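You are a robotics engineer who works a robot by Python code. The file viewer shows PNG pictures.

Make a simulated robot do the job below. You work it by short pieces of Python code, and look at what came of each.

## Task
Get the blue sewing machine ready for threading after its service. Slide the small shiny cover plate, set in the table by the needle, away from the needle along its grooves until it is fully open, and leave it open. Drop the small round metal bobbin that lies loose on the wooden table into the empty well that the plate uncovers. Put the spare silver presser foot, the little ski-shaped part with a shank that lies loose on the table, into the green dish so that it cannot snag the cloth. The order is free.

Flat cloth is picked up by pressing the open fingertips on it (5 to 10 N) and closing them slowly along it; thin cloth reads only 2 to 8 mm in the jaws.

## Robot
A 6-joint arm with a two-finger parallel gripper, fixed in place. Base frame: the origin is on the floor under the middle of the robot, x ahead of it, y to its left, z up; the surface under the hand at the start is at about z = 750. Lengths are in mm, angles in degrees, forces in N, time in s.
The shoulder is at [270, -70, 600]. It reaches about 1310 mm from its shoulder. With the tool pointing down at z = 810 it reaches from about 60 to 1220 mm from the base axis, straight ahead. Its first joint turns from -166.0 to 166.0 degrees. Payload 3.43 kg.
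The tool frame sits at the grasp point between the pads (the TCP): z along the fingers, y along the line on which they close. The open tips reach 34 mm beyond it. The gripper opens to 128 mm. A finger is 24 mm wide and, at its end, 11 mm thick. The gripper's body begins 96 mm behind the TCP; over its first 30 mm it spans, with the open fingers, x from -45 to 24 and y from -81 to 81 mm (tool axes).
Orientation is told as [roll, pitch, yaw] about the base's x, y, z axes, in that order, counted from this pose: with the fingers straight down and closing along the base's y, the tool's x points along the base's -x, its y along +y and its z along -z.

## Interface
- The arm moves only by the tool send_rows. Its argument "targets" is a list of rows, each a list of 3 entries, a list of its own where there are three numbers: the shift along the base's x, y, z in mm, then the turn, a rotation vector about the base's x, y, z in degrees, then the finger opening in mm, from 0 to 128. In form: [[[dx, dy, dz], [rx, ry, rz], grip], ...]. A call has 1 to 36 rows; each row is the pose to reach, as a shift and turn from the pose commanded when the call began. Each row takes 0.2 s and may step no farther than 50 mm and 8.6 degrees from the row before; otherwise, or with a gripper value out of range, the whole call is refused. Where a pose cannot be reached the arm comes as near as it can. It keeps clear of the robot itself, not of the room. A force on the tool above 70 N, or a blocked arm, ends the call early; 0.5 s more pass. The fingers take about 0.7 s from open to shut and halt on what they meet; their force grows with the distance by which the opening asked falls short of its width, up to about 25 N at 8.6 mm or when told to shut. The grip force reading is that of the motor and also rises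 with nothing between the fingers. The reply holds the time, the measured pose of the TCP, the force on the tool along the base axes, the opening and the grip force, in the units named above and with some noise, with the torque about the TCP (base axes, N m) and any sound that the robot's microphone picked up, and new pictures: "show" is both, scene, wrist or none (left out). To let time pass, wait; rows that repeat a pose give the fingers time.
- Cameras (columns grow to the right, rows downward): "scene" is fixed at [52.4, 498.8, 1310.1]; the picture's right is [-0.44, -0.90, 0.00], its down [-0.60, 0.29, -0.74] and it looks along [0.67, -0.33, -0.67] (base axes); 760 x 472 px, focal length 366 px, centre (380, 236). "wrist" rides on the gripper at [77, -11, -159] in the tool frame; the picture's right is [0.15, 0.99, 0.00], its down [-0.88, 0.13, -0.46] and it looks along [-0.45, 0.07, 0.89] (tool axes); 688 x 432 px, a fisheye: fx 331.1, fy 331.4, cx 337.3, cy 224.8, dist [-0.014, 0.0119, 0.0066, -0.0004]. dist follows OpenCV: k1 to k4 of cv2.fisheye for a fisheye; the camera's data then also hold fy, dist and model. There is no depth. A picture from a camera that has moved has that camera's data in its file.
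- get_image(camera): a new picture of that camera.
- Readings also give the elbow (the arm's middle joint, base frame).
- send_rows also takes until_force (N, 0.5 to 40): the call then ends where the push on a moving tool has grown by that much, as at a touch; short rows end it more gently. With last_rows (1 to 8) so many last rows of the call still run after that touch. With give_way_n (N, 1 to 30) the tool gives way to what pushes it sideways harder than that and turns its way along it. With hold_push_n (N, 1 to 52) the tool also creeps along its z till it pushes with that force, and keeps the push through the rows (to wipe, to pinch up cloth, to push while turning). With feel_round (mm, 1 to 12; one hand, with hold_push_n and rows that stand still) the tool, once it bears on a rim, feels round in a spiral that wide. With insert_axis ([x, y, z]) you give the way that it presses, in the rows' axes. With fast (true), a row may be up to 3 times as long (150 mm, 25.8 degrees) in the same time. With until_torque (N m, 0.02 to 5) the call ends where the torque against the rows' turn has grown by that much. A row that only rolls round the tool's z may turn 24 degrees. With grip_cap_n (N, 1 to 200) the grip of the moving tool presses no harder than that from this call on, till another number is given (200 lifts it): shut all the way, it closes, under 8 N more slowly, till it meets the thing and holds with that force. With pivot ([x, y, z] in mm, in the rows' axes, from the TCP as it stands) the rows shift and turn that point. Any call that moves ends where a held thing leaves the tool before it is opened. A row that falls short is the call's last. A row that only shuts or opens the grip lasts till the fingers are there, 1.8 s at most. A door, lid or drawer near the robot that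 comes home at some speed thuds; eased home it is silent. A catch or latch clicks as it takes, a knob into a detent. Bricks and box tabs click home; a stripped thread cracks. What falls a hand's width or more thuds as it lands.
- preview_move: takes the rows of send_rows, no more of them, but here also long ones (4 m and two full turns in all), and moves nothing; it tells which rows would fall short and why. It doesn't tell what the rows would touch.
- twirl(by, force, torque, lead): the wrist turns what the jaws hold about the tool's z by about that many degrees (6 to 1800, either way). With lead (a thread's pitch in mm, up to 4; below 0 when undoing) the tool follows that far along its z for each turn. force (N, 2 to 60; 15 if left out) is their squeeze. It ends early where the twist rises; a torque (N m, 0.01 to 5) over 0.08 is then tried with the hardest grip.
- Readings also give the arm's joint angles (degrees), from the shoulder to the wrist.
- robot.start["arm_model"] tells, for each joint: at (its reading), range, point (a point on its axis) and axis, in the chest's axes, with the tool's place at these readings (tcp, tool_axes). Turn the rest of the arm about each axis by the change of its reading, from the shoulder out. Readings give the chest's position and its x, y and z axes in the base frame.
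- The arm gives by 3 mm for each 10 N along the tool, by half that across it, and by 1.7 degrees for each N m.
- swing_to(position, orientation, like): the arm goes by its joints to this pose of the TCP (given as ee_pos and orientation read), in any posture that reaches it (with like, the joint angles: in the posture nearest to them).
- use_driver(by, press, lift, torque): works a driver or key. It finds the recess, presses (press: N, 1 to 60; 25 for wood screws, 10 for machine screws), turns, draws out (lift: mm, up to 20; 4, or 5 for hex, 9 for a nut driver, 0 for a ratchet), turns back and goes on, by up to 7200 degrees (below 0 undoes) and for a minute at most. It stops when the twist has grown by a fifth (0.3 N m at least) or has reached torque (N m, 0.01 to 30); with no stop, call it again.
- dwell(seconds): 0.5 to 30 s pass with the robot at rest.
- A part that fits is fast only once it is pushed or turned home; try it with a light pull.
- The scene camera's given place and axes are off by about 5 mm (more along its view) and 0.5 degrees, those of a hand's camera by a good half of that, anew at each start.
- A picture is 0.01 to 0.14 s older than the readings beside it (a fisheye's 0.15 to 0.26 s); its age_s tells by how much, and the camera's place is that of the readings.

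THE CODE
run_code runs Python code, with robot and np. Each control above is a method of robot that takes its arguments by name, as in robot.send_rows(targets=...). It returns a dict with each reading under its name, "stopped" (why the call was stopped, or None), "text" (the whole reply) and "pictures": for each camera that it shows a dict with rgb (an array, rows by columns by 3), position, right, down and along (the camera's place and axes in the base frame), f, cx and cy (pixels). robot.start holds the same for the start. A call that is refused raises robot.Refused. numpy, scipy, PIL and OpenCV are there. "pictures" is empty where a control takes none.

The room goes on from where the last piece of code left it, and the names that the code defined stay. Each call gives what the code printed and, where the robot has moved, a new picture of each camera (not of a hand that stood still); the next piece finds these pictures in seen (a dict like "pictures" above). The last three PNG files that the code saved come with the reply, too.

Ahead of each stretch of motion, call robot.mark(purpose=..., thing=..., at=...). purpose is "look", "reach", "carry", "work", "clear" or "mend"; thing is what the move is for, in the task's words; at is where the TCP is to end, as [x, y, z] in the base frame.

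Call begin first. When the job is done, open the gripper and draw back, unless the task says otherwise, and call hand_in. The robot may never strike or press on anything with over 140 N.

Request:
begin()

```text
The code runs in /workdir/runs/start0.
clock: 0.0
ee_pos: [380.9, 435.2, 1102.6]
orientation: [0.2, 0.2, -0.1]
contact_force: [-0.6, -0.4, -0.5]
ft_torque: [-0.01, -0.03, 0.01]
gripper_width: 127.9
grip_force: 0.1
joint angles: [-77.8, 1.9, 0.0, 71.1, 0.1, 106.9, 77.7]
elbow: [283.7, -10.3, 1171.9]
chest position: [270.6, 0.4, 597.9]
chest axes: [[1.0, 0.0, -0.0012], [0.0, 1.0, -0.0005], [0.0012, 0.0005, 1.0]]
at 0 s; pictures: scene, wrist
```

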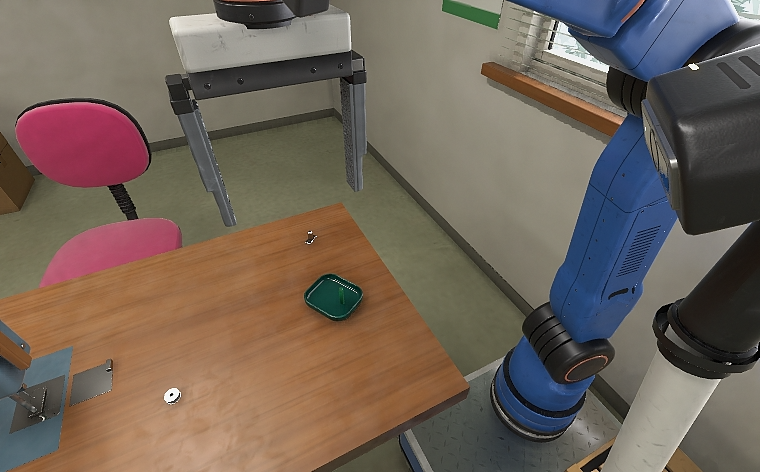

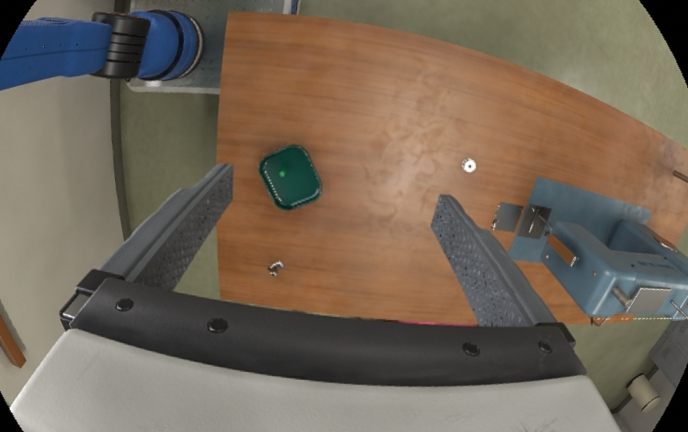

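```python
import numpy as np, cv2
from PIL import Image
s=robot.start
for k,v in s.items():
    if k!='pictures': print(k, v)
for c,p in s['pictures'].items():
    print(c,{k:v for k,v in p.items() if k!='rgb'})
    Image.fromarray(p['rgb']).save(f'start_{c}.png')
def crop(p,box,scale,name):
    im=Image.fromarray(p['rgb'] if isinstance(p,dict) else p).crop(box)
    im=im.resize((int(im.width*scale),int(im.height*scale)),Image.BICUBIC); im.save(name); return im
crop(s['pictures']['scene'],(0,300,220,472),5,'a.png')
crop(s['pictures']['scene'],(270,200,400,340),7,'b.png')
crop(s['pictures']['wrist'],(440,130,688,330),5,'c.png')
```

```text
stopped None
text clock: 0.0
ee_pos: [380.9, 435.2, 1102.6]
orientation: [0.2, 0.2, -0.1]
contact_force: [-0.6, -0.4, -0.5]
ft_torque: [-0.01, -0.03, 0.01]
gripper_width: 127.9
grip_force: 0.1
joint angles: [-77.8, 1.9, 0.0, 71.1, 0.1, 106.9, 77.7]
elbow: [283.7, -10.3, 1171.9]
chest position: [270.6, 0.4, 597.9]
chest axes: [[1.0, 0.0, -0.0012], [0.0, 1.0, -0.0005], [0.0012, 0.0005, 1.0]]
clock 0.0
ee_pos [380.9, 435.2, 1102.6]
orientation [0.2, 0.2, -0.1]
contact_force [-0.6, -0.4, -0.5]
ft_torque [-0.01, -0.03, 0.01]
gripper_width 127.9
grip_force 0.1
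joint angles [-77.8, 1.9, 0.0, 71.1, 0.1, 106.9, 77.7]
elbow [283.7, -10.3, 1171.9]
chest position [270.6, 0.4, 597.9]
chest axes [[1.0, 0.0, -0.0012], [0.0, 1.0, -0.0005], [0.0012, 0.0005, 1.0]]
arm_model {'at': [-77.75, 1.88, 0.0, 71.06, 0.08, 106.95, 77.75], 'range': [[-164.0, 164.0], [-84.0, 118.0], [0.0, 0.0], [2.0, 147.0], [-164.0, 164.0], [-115.0, 115.0], [-172.0, 172.0]], 'point': [[-0.5, -70.2, -163.5], [-0.7, -70.3, 1.5], [0.3, -64.8, 173.1], [12.1, -8.3, 572.2], [40.8, 124.6, 660.9], [108.0, 434.3, 758.4], [108.0, 434.5, 688.4]], 'axis': [[0.0012, 0.0005, -1.0], [-0.9772, 0.2121, -0.0011], [0.0, 0.0, 0.0], [-0.9772, 0.2121, -0.0011], [0.2024, 0.9341, 0.2939], [-0.9773, 0.2117, 0.0003], [0.0002, 0.0026, -1.0]], 'slides': [False, False, False, False, False, False, False], 'tcp': [108.0, 434.9, 507.4], 'tool_axes': [[-1.0, -0.0005, -0.0002], [-0.0005, 1.0, 0.0026], [0.0002, 0.0026, -1.0]]}
scene {'position': array([  52.4,  498.8, 1310.1]), 'right': array([-0.4388, -0.8986,  0.    ]), 'down': array([-0.6021,  0.294 , -0.7423]), 'along': array([ 0.667 , -0.3257, -0.6701]), 'f': 366.5, 'cx': 380.0, 'cy': 236.0, 'age_s': 0.082}
wrist {'position': array([ 304.1,  424.9, 1263.1]), 'right': array([-0.1479,  0.989 ,  0.002 ]), 'down': array([0.8807, 0.1308, 0.4551]), 'along': array([ 0.4499,  0.0691, -0.8904]), 'f': 331.1, 'cx': 337.3, 'cy': 224.8, 'fy': 331.4, 'dist': array([-0.014 ,  0.0119,  0.0066, -0.0004]), 'model': 'fisheye', 'age_s': 0.23}
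at 0 s; pictures: a.png, b.png, c.png
```

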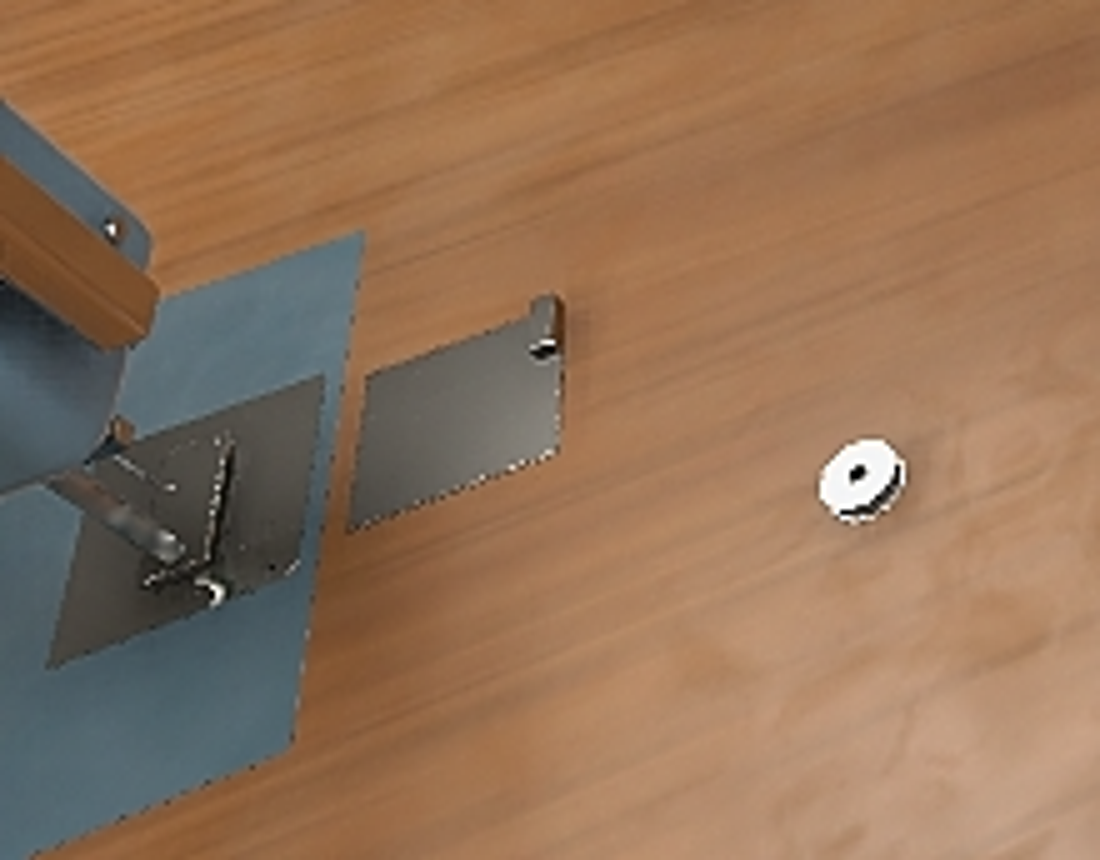

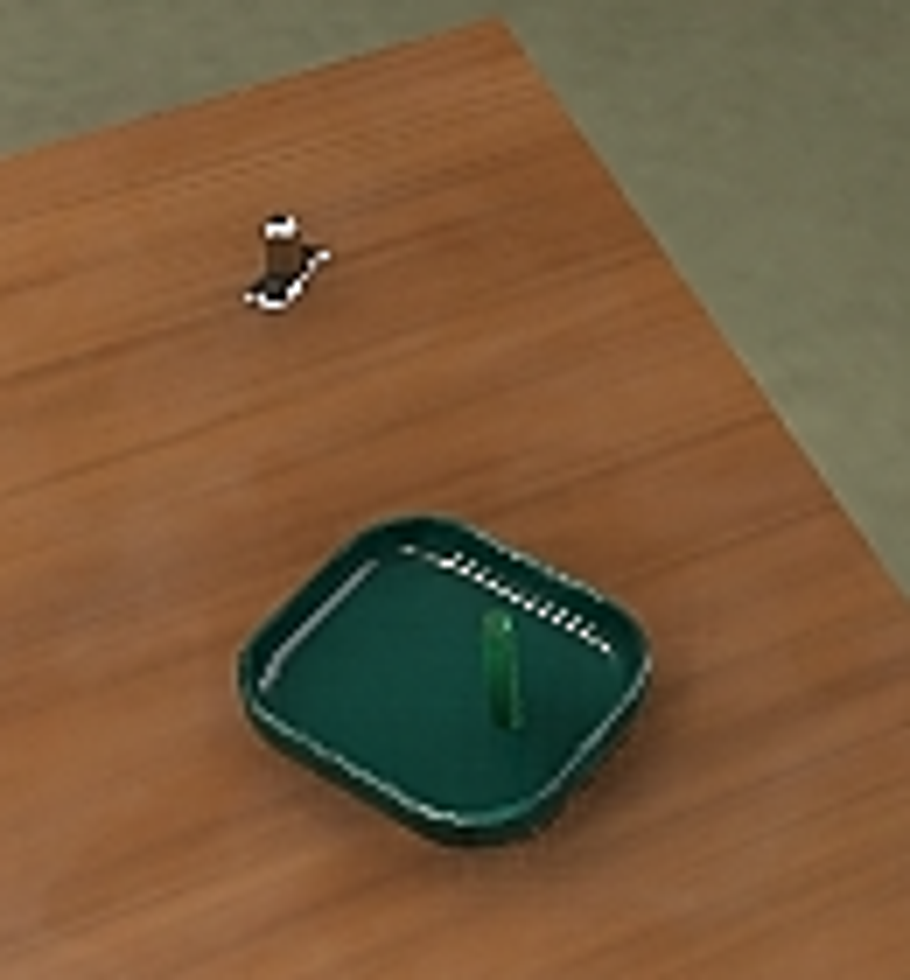

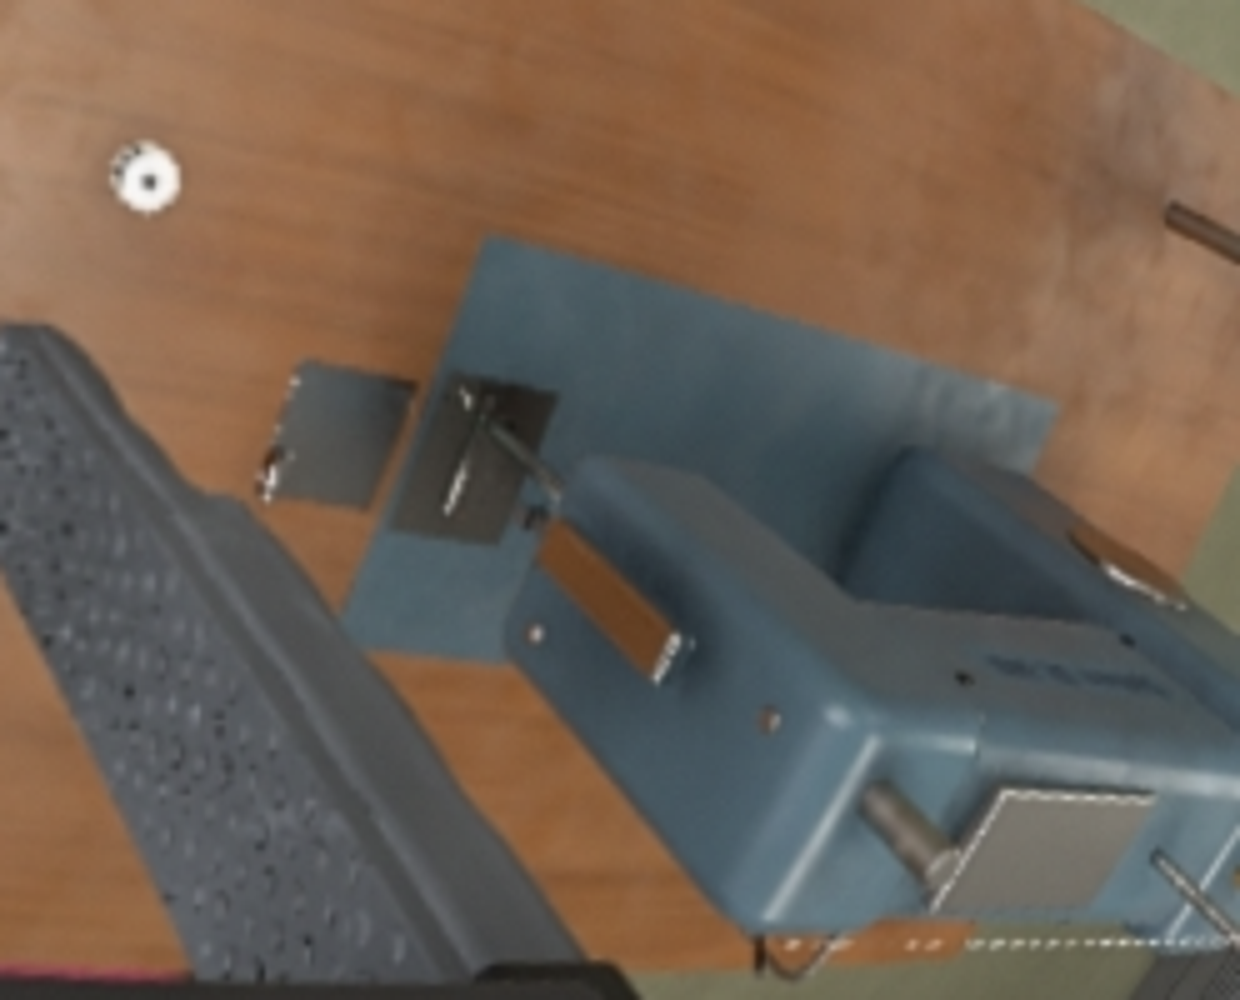

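```python
def ray(p,u,v):
    if p.get('model')=='fisheye':
        K=np.array([[p['f'],0,p['cx']],[0,p['fy'],p['cy']],[0,0,1]])
        xd=(u-p['cx'])/p['f']; yd=(v-p['cy'])/p['fy']; td=np.hypot(xd,yd); k=p['dist']; t=td
        for _ in range(20):
            f=t*(1+k[0]*t**2+k[1]*t**4+k[2]*t**6+k[3]*t**8)-td
            t-=f/(1+3*k[0]*t**2+5*k[1]*t**4+7*k[2]*t**6+9*k[3]*t**8)
        d=np.array([np.sin(t)*xd/max(td,1e-9),np.sin(t)*yd/max(td,1e-9),np.cos(t)])
    else:
        d=np.array([(u-p['cx'])/p['f'],(v-p['cy'])/p['f'],1.])
    w=d[0]*np.array(p['right'])+d[1]*np.array(p['down'])+d[2]*np.array(p['along'])
    return np.array(p['position'],float), w/np.linalg.norm(w)
def onz(p,u,v,z):
    o,d=ray(p,u,v); return o+d*(z-o[2])/d[2]
def proj(p,P):
    d=np.array(P,float)-p['position']; x,y,z=d@p['right'],d@p['down'],d@p['along']
    if p.get('model')=='fisheye':
        r=np.hypot(x,y); t=np.arctan2(r,z); k=p['dist']; td=t*(1+k[0]*t**2+k[1]*t**4+k[2]*t**6+k[3]*t**8)
        return np.array([p['cx']+p['f']*td*x/r,p['cy']+p['fy']*td*y/r])
    return np.array([p['cx']+p['f']*x/z,p['cy']+p['f']*y/z])
def tri(obs):
    A=np.zeros((3,3));b=np.zeros(3);R=[]
    for p,u,v in obs:
        o,d=ray(p,u,v);M=np.eye(3)-np.outer(d,d);A+=M;b+=M@o;R.append((o,M))
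    X=np.linalg.solve(A,b); return X,[round(float(np.linalg.norm(M@(X-o))),1) for o,M in R]
np.set_printoptions(precision=1,suppress=True)
S0=s['pictures']['scene'];W0=s['pictures']['wrist']
def ca(x,y): return (x/5-.5,300+y/5-.5)
def cb(x,y): return (270+x/7-.5,200+y/7-.5)
def cc(x,y): return (440+x/5-.5,130+y/5-.5)
pairs={'bobbin':(ca(857,473),cc(149,181)),
'bed1':(ca(364,231),cc(343,643)),'bed2':(ca(293,742),cc(487,235)),
'pl_near_x+':(ca(367,375),cc(367,510)),'pl_near_x-':(ca(348,532),cc(417,383)),'pl_far_x-':(ca(557,453),cc(302,358)),
'tab':(ca(545,320),cc(268,478)),
'np1':(ca(325,374),cc(388,531)),'np2':(ca(47,668),cc(559,393)),'np3':(ca(298,572),cc(452,372)),
'foot':(cb(281,226),(272,268)),'peg':(cb(498,618),(282.5,174)),'corner':(cb(500,15),(220,305))}
for k,(a,b) in pairs.items():
    print(k,*tri([(S0,*a),(W0,*b)]),onz(S0,*a,750),onz(W0,*b,750))
crop(W0,(240,130,340,290),7,'a.png')
print(onz(S0,468,385,750),onz(W0,228,13,750))
```

```text
bobbin [419.3 671.5 754.5] [3.4, 3.4] [424.3 676.3 750. ] [418.9 670.1 750. ]
bed1 [587.6 821.9 750.9] [0.7, 0.7] [589.2 823.2 750. ] [587.6 821.7 750. ]
bed2 [410.8 820.2 748.3] [2.2, 2.2] [411.2 821.6 750. ] [409.5 816.3 750. ]
pl_near_x+ [533.8 818.3 739.8] [3.3, 3.3] [528. 816. 750.] [527.4 806.7 750. ]
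pl_near_x- [476.2 816.9 741.8] [2.7, 2.7] [472.2 815.2 750. ] [472.1 807.6 750. ]
pl_far_x- [474.9 759.9 743.4] [2.9, 2.9] [472.1 759.8 750. ] [471.3 752.4 750. ]
tab [524.8 763.4 745.9] [4.1, 4.1] [524.6 765.6 750. ] [520.7 756.1 750. ]
np1 [541.1 831.7 739.6] [2.4, 2.4] [534.3 828.2 750. ] [535.  820.8 750. ]
np2 [467.7 889.2 743.2] [2.8, 2.8] [464.9 887.6 750. ] [464.1 879.6 750. ]
np3 [467.4 828.2 744.8] [1.7, 1.7] [464.9 827.  750. ] [465.  822.2 750. ]
foot [645.6 368.4 790.6] [7.7, 7.7] [694.3 366.2 750. ] [672.9 355.4 750. ]
peg [468.7 371.  796.3] [3.5, 3.5] [507.  363.2 750. ] [484.1 362.  750. ]
corner [850.4 227.4 687.7] [4.5, 4.5] [770.8 258.7 750. ] [790.8 244.7 750. ]
[235.  255.6 750. ] [230.5 246.9 750. ]
at 0 s; pictures: a.png
```

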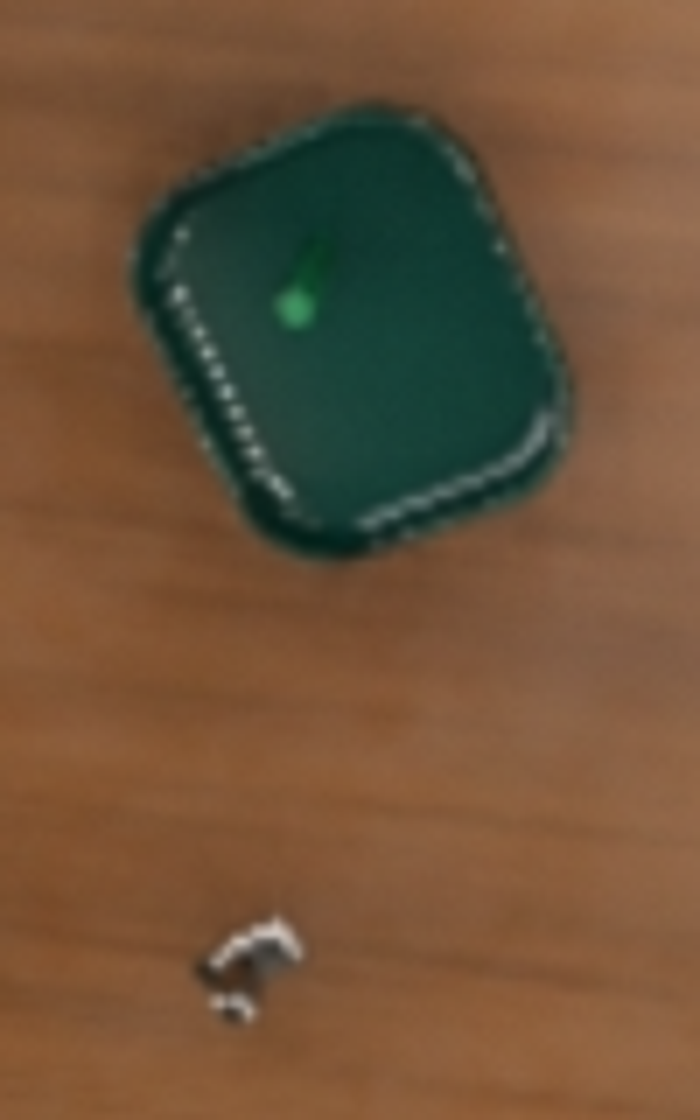

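```python
def projN(p,P):
    d=P-p['position']; x,y,z=d@p['right'],d@p['down'],d@p['along']
    if p.get('model')=='fisheye':
        r=np.hypot(x,y)+1e-9; t=np.arctan2(r,z); k=p['dist']; td=t*(1+k[0]*t**2+k[1]*t**4+k[2]*t**6+k[3]*t**8)
        return p['cx']+p['f']*td*x/r,p['cy']+p['fy']*td*y/r
    return p['cx']+p['f']*x/z,p['cy']+p['f']*y/z
def top(p,c,half,z,res=6,grid=10):
    # picture right=+y, down=+x
    n=int(2*half*res); a=(np.arange(n)+.5)/res-half
    Y,X=np.meshgrid(c[1]+a,c[0]+a); P=np.stack([X,Y,np.full_like(X,z)],-1)
    u,v=projN(p,P); im=cv2.remap(np.ascontiguousarray(p['rgb']),u.astype(np.float32),v.astype(np.float32),cv2.INTER_CUBIC)
    if grid:
        for g in range(int(np.ceil((c[0]-half)/grid)*grid),int(c[0]+half),grid):
            r=int((g-c[0]+half)*res); cv2.line(im,(0,r),(8,r),(255,255,0),1); cv2.putText(im,str(g),(10,r+4),0,.38,(255,255,0),1)
            for h in range(int(np.ceil((c[1]-half)/grid)*grid),int(c[1]+half),grid):
                q=int((h-c[1]+half)*res); cv2.circle(im,(q,r),1,(0,255,255),-1)
        for h in range(int(np.ceil((c[1]-half)/grid)*grid),int(c[1]+half),grid):
            q=int((h-c[1]+half)*res); cv2.line(im,(q,0),(q,8),(255,255,0),1); cv2.putText(im,str(h),(q-12,20),0,.38,(255,255,0),1)
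    return im
def save(im,name): Image.fromarray(im).save(name)
r=robot.get_image(camera='scene'); print(r.keys()); print(r.get('text'))
save(np.hstack([top(S0,(675,362),40,752,7),top(W0,(675,362),40,752,7)]),'a.png')
save(np.hstack([top(S0,(490,800),110,750,3,20),top(W0,(490,800),110,750,3,20)]),'b.png')
save(np.hstack([top(S0,(485,380),70,765,4,20),top(W0,(485,380),70,765,4,20)]),'c.png')
```

```text
dict_keys(['stopped', 'text', 'taken', 'pictures'])
taken
at 0 s; pictures: a.png, b.png, c.png
```

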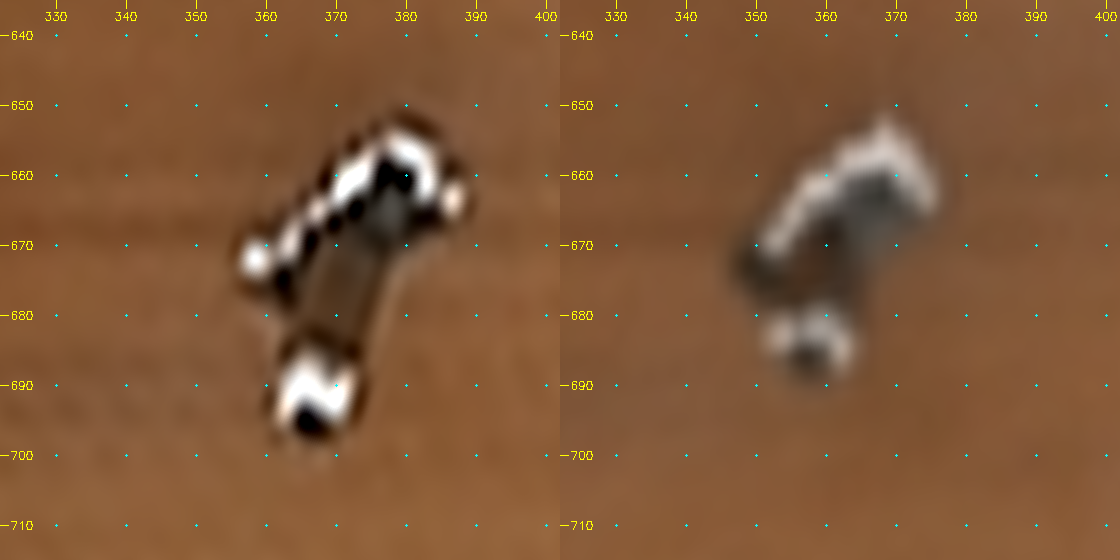

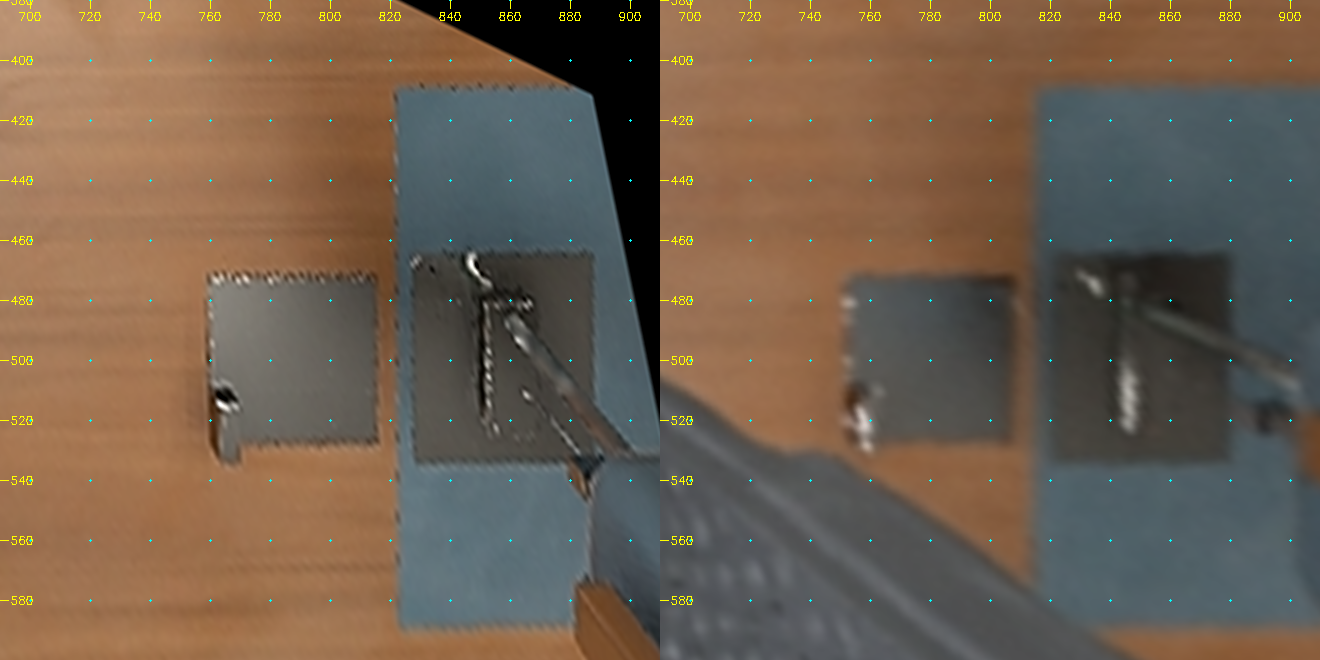

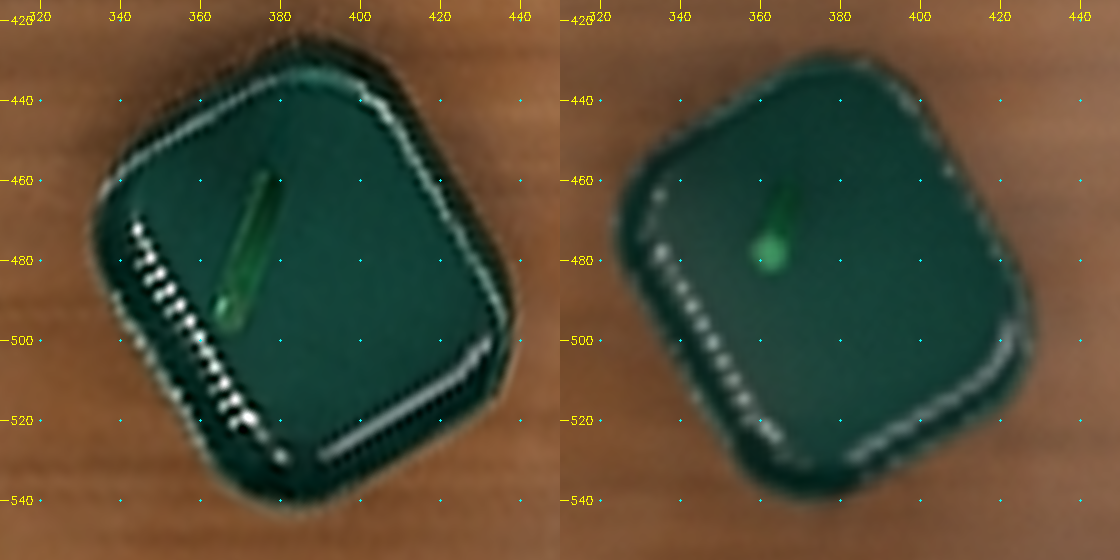

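```python
from scipy.spatial.transform import Rotation as Rot, Slerp
from scipy.interpolate import CubicSpline, PchipInterpolator
def RPY(r,p,y): return Rot.from_euler('xyz',[r,p,y],degrees=True)
R0=np.diag([-1.,1,-1])
class St: pass
C=St(); C.p=np.array(s['ee_pos'],float); C.R=RPY(*s['orientation']); C.g=128.; C.last=s
LOG=[]
def brief(r):
    print({k:r.get(k) for k in ['clock','ee_pos','orientation','contact_force','ft_torque','gripper_width','grip_force','stopped']})
    ex=[l for l in r['text'].split('\n') if not any(l.startswith(k) for k in ['clock','ee_pos','orientation','contact_force','ft_torque','gripper_width','grip_force','chest','elbow'])]
    print('   ',ex)
def plan(pts,R=None,g=None,vmax=42,wmax=7.5,n=None,blend=30,gspan=(0,1),rspan=(0,1)):
    """rows along a rounded polyline with eased speed"""
    pts=[C.p]+[np.array(q,float) for q in pts]; R=C.R if R is None else R; g=C.g if g is None else g
    path=[pts[0]]
    for i in range(1,len(pts)-1):
        a,b,c=pts[i-1],pts[i],pts[i+1]; la,lc=np.linalg.norm(a-b),np.linalg.norm(c-b)
        A=b+(a-b)/la*min(blend,la*.5); B=b+(c-b)/lc*min(blend,lc*.5)
        for t in np.linspace(0,1,12): path.append((1-t)**2*A+2*t*(1-t)*b+t*t*B)
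    path.append(pts[-1]); path=np.array(path)
    L=np.r_[0,np.cumsum(np.linalg.norm(np.diff(path,axis=0),axis=1)+1e-9)]
    rv=(R*C.R.inv()).as_rotvec(degrees=True); ang=np.linalg.norm(rv)/(rspan[1]-rspan[0])
    if n is None: n=int(max(3,np.ceil(1.5*L[-1]/vmax),np.ceil(1.5*ang/wmax)))
    rows=[]
    for i in range(1,n+1):
        t=i/n; e=t*t*(3-2*t)
        q=np.array([np.interp(e*L[-1],L,path[:,k]) for k in range(3)])
        er=np.clip((e-rspan[0])/(rspan[1]-rspan[0]),0,1); eg=np.clip((t-gspan[0])/(gspan[1]-gspan[0]),0,1)
        rows.append([(q-C.p).tolist(),(rv*er).tolist(),float(C.g+(g-C.g)*eg)])
    return rows
def send(rows,**kw):
    r=robot.send_rows(targets=rows,**kw)
    if r['stopped'] is None:
        C.p=C.p+np.array(rows[-1][0]); C.R=Rot.from_rotvec(rows[-1][1],degrees=True)*C.R
    else:
        C.p=np.array(r['ee_pos'],float)
    C.g=rows[-1][2]; C.last=r; LOG.append(r); brief(r); return r
def go(pts,R=None,g=None,kw={},**k): return send(plan(pts,R,g,**k),**kw)
def pic(cam='wrist',n=1):
    ps=[robot.get_image(camera=cam)['pictures'][cam] for _ in range(n)]
    p=dict(ps[-1]); p['rgb']=np.clip(np.mean([q['rgb'].astype(float) for q in ps],0)+.5,0,255).astype(np.uint8)
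    for k in ['position','right','down','along']: p[k]=np.mean([q[k] for q in ps],0)
    return p
tgt=[667,362,840]
rows=plan([[660,364,900],tgt],RPY(0,0,37),44,blend=60,gspan=(0,.7))
print(len(rows),robot.preview_move(targets=rows)['text'])
robot.mark(purpose='reach',thing='spare presser foot',at=[668,362,791])
r=send(rows)
W1=pic()
print({k:v for k,v in W1.items() if k!='rgb'})
u,v=proj(W1,[668,362,755]);crop(W1,(int(u)-60,int(v)-50,int(u)+60,int(v)+50),8,'a.png');print(int(u)-60,int(v)-50)
save(top(W1,(668,362),40,752,10),'b.png')
```

```text
15 every row is in reach
{'clock': 4.2, 'ee_pos': [665.9, 362.4, 842.1], 'orientation': [-0.1, 0.1, 37.1], 'contact_force': [0.0, -0.5, 0.2], 'ft_torque': [0.01, 0.0, -0.02], 'gripper_width': 43.7, 'grip_force': 0.1, 'stopped': None}
    ['joint angles: [-47.7, 5.6, 0.0, 97.8, -0.1, 76.5, 10.5]', "joints allow a turn about the tool's z of: [160.0, -180.0]"]
{'position': array([ 611.1,  307.8, 1002.5]), 'right': array([-0.7,  0.7, -0. ]), 'down': array([0.6, 0.6, 0.5]), 'along': array([ 0.3,  0.3, -0.9]), 'f': 331.1, 'cx': 337.3, 'cy': 224.8, 'fy': 331.4, 'dist': array([-0.,  0.,  0., -0.]), 'model': 'fisheye', 'age_s': 0.208}
274 119
at 4 s; pictures: scene, wrist, a.png, b.png
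```

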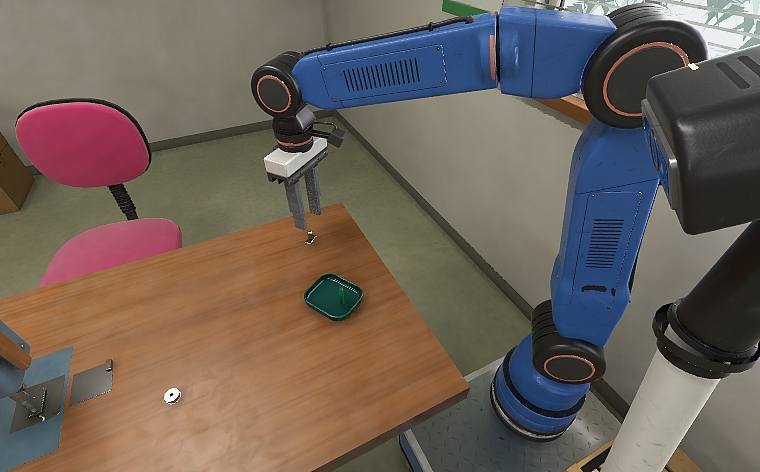

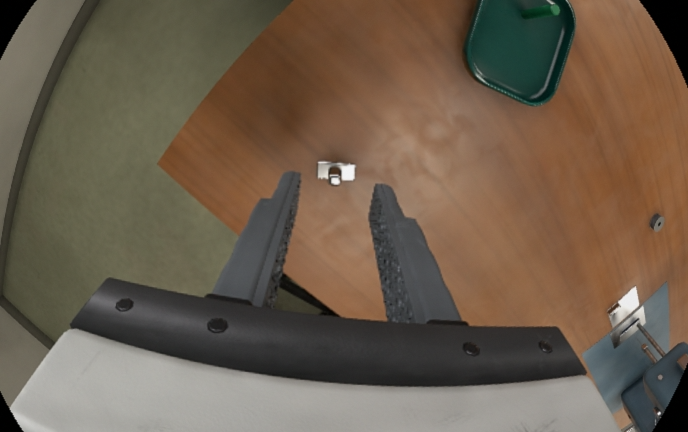

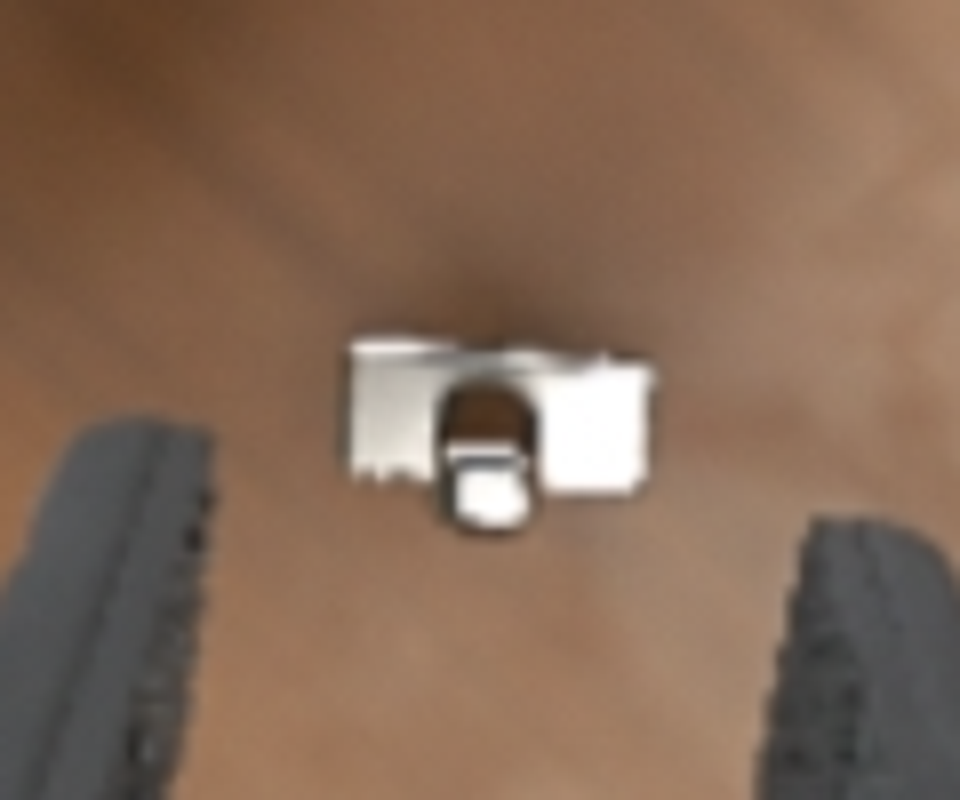

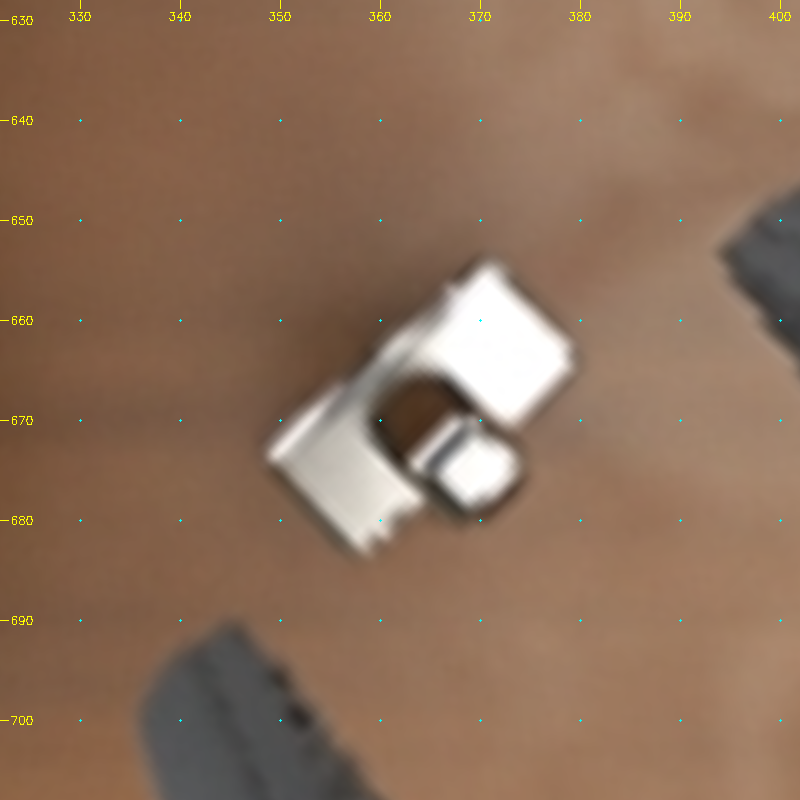

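```python
np.set_printoptions(precision=2,suppress=True)
def toolT(r): return np.array(r['ee_pos'],float), RPY(*r['orientation']).as_matrix()@R0
def fingers_overlay(p,r,box,scale,name,hw=6,extra=[]):
    P,Rm=toolT(r); g=r['gripper_width']/2
    im=np.array(Image.fromarray(p['rgb']).crop(box).resize(((box[2]-box[0])*scale,(box[3]-box[1])*scale),Image.BICUBIC))
    def px(X): 
        u,v=proj(p,X); return (int(round((u+.5-box[0])*scale)),int(round((v+.5-box[1])*scale)))
    for sg in(-1,1):
        for x in(-12,-hw,0,hw,12):
            cv2.circle(im,px(P+Rm@[x,sg*g,34]),2,(255,0,0) if x else (0,255,0),-1)
            cv2.circle(im,px(P+Rm@[x,sg*(g+11),34]),2,(255,255,0),-1)
        for z in (0,-30):
            for x in (-12,12): cv2.circle(im,px(P+Rm@[x,sg*g,z]),2,(0,255,255),-1)
    for X in extra: cv2.circle(im,px(X),3,(255,0,255),1)
    save(im,name)
fingers_overlay(W1,r,(230,140,450,300),5,'a.png')
P,Rm=toolT(r); print(Rm.T@(W1['position']-P), Rm.T@W1['right'],Rm.T@W1['down'],Rm.T@W1['along'])
S1=seen['scene']; fingers_overlay(S1,r,(270,170,350,260),10,'b.png')
save(np.hstack([top(W1,(490,760),120,750,3,20),top(W0,(490,760),120,750,3,20)]),'c.png')
```

```text
[  76.92  -10.77 -160.25] [0.15 0.99 0.  ] [-0.88  0.13 -0.46] [-0.45  0.07  0.89]
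at 4 s; pictures: a.png, b.png, c.png
```

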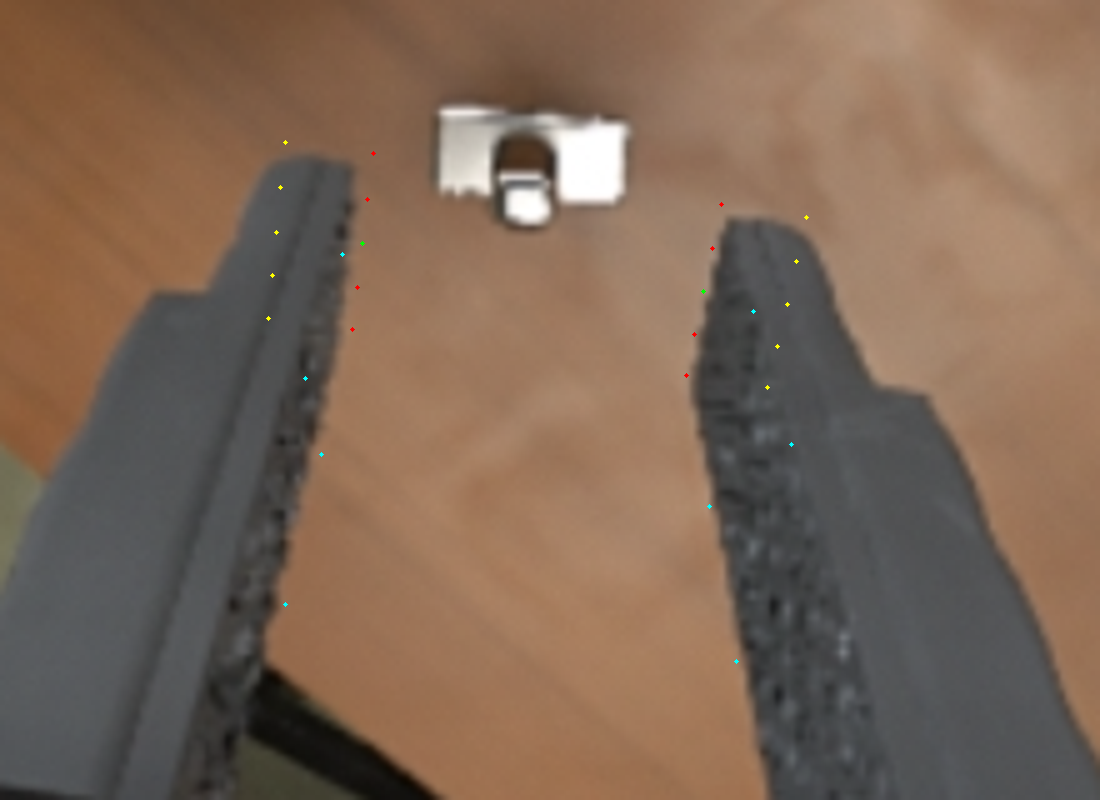

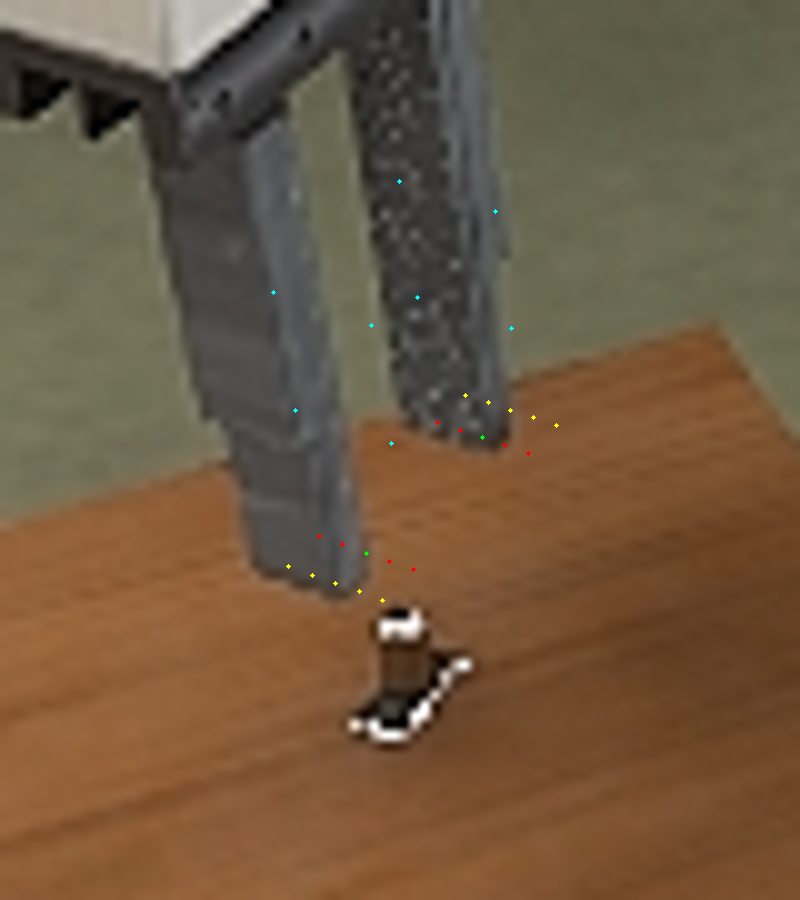

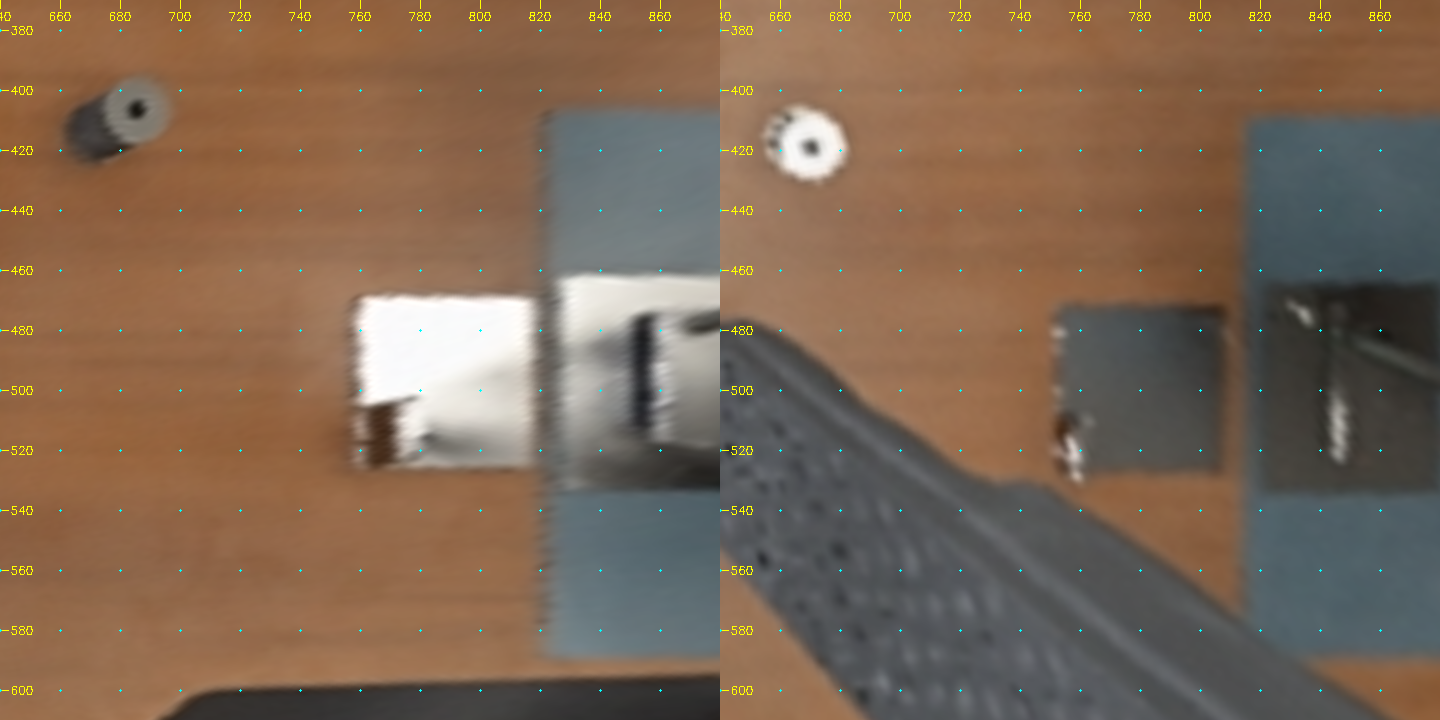

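```python
def off(): return C.p-np.array(C.last['ee_pos'])
o=off(); print(o)
robot.mark(purpose='reach',thing='spare presser foot',at=[668.5,364.6,792.5])
r=go([np.array([668.5,364.6,792.5])+o],RPY(0,0,41.5),36,n=5)
W2=pic(); r2=r
fingers_overlay(W2,r,(270,150,410,250),7,'a.png')
save(top(W2,(668,362),40,752,10),'b.png')
```

```text
[ 1.1 -0.4 -2.1]
{'clock': 5.6, 'ee_pos': [666.5, 364.5, 792.6], 'orientation': [0.2, -0.2, 41.4], 'contact_force': [-0.2, 0.7, 0.6], 'ft_torque': [0.02, 0.04, 0.01], 'gripper_width': 37.5, 'grip_force': 0.1, 'stopped': None}
    ['joint angles: [-47.5, 6.8, 0.0, 102.3, 0.2, 70.8, 6.0]', "joints allow a turn about the tool's z of: [160.0, -170.0]"]
at 6 s; pictures: scene, wrist, a.png, b.png
```

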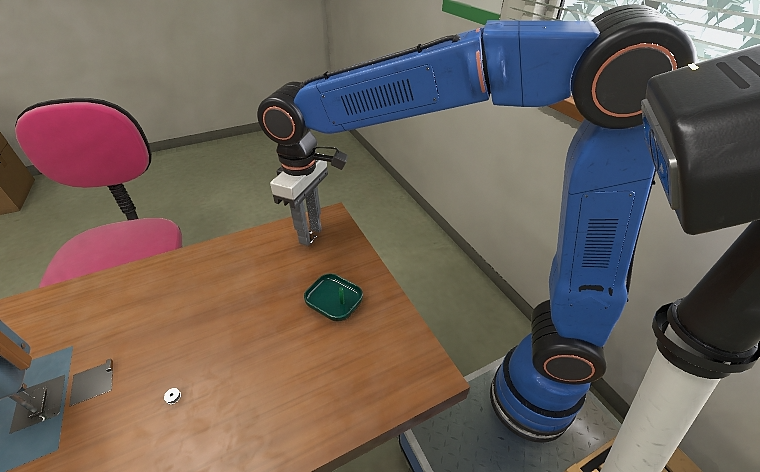

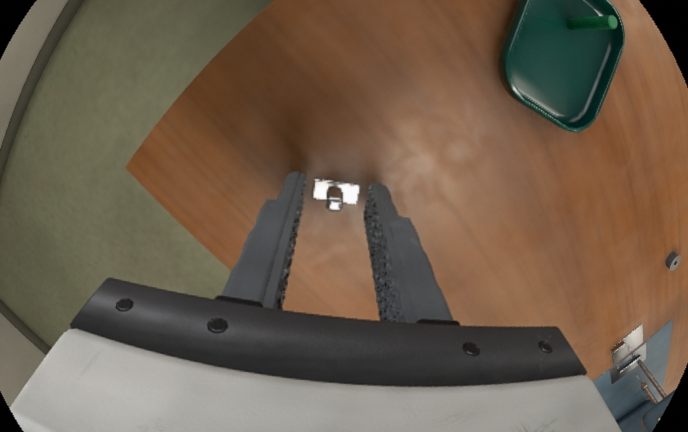

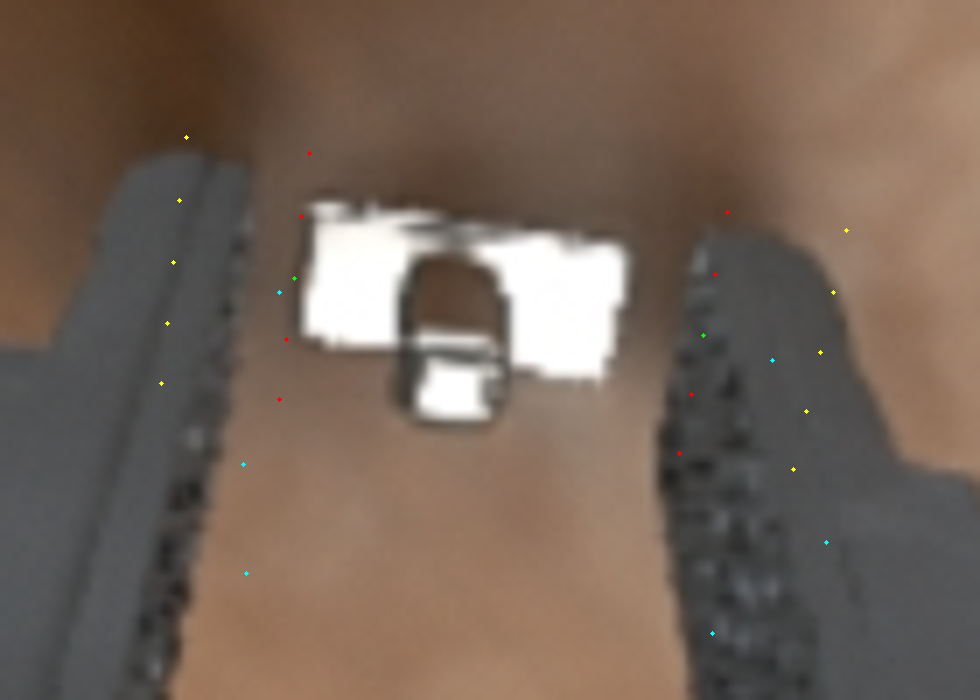

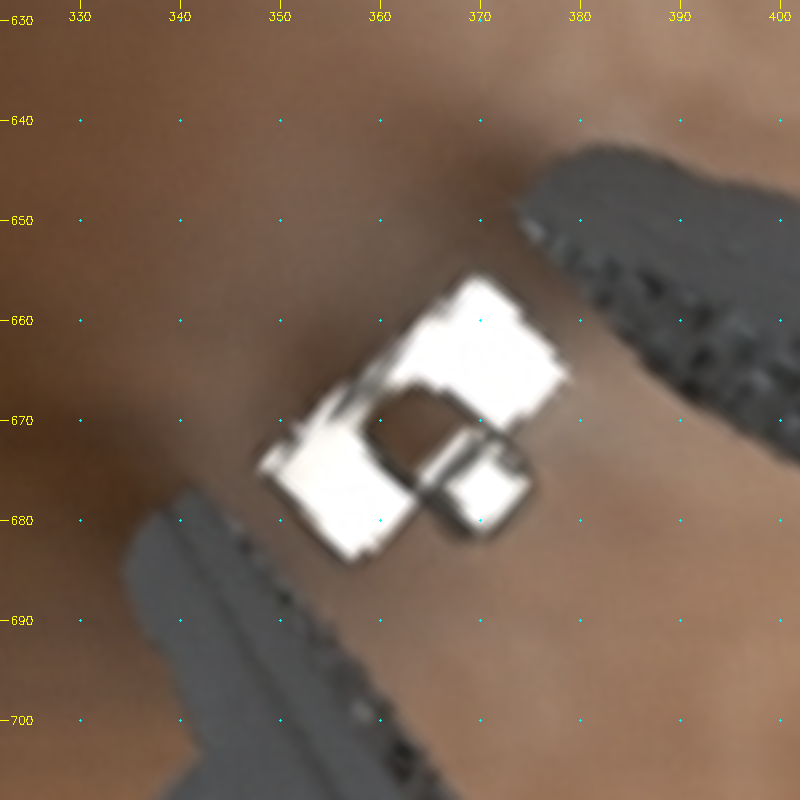

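```python
r=send([[[0,0,0],[0,0,0],0]],grip_cap_n=12)
W3=pic(); r3=r
for i in range(3):
    q=pic(); print(q['position'],q['along']*100)
for p,rr in((W0,s),(W1,LOG[0]),(W2,r2),(W3,r3)):
    P,Rm=toolT(rr); print(Rm.T@(p['position']-P), 100*Rm.T@p['right'],100*Rm.T@p['along'])
crop(W3,(270,150,410,250),7,'a.png')
save(np.hstack([top(W1,(485,380),70,765,4,20),top(W3,(485,380),70,765,4,20)]),'b.png')
print('peg top',tri([(W0,240+295/7-.5,130+310/7-.5),(W1,555,9),(W2,611,21.5)]))
```

```text
{'clock': 7.8, 'ee_pos': [666.2, 365.0, 792.8], 'orientation': [-0.1, 0.0, 41.4], 'contact_force': [-0.2, 0.0, 0.2], 'ft_torque': [-0.03, 0.04, 0.04], 'gripper_width': 9.5, 'grip_force': 15.1, 'stopped': None}
    ['mean force: [-0.08, -0.01, 0.18]', 'joint angles: [-47.7, 6.8, 0.0, 102.1, -0.2, 71.0, 6.3]', "joints allow a turn about the tool's z of: [160.0, -170.0]"]
[617.9 306.6 953.3] [ 29.47  34.63 -89.06]
[617.9 306.6 953.3] [ 29.47  34.63 -89.06]
[617.9 306.6 953.3] [ 29.47  34.63 -89.06]
[  77.34   -9.87 -160.27] [14.96 98.87  0.2 ] [-45.29   6.68  88.91]
[  76.92  -10.77 -160.25] [14.95 98.88  0.08] [-45.4    6.8   88.85]
[  75.78  -13.45 -161.01] [14.64 98.92  0.01] [-44.9    6.64  89.1 ]
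[  74.85  -12.15 -160.48] [14.79 98.91  0.1 ] [-45.01   6.64  89.05]
peg top (array([467.35, 367.14, 797.28]), [0.7, 1.6, 1.3])
at 8 s; pictures: scene, wrist, a.png, b.png
```

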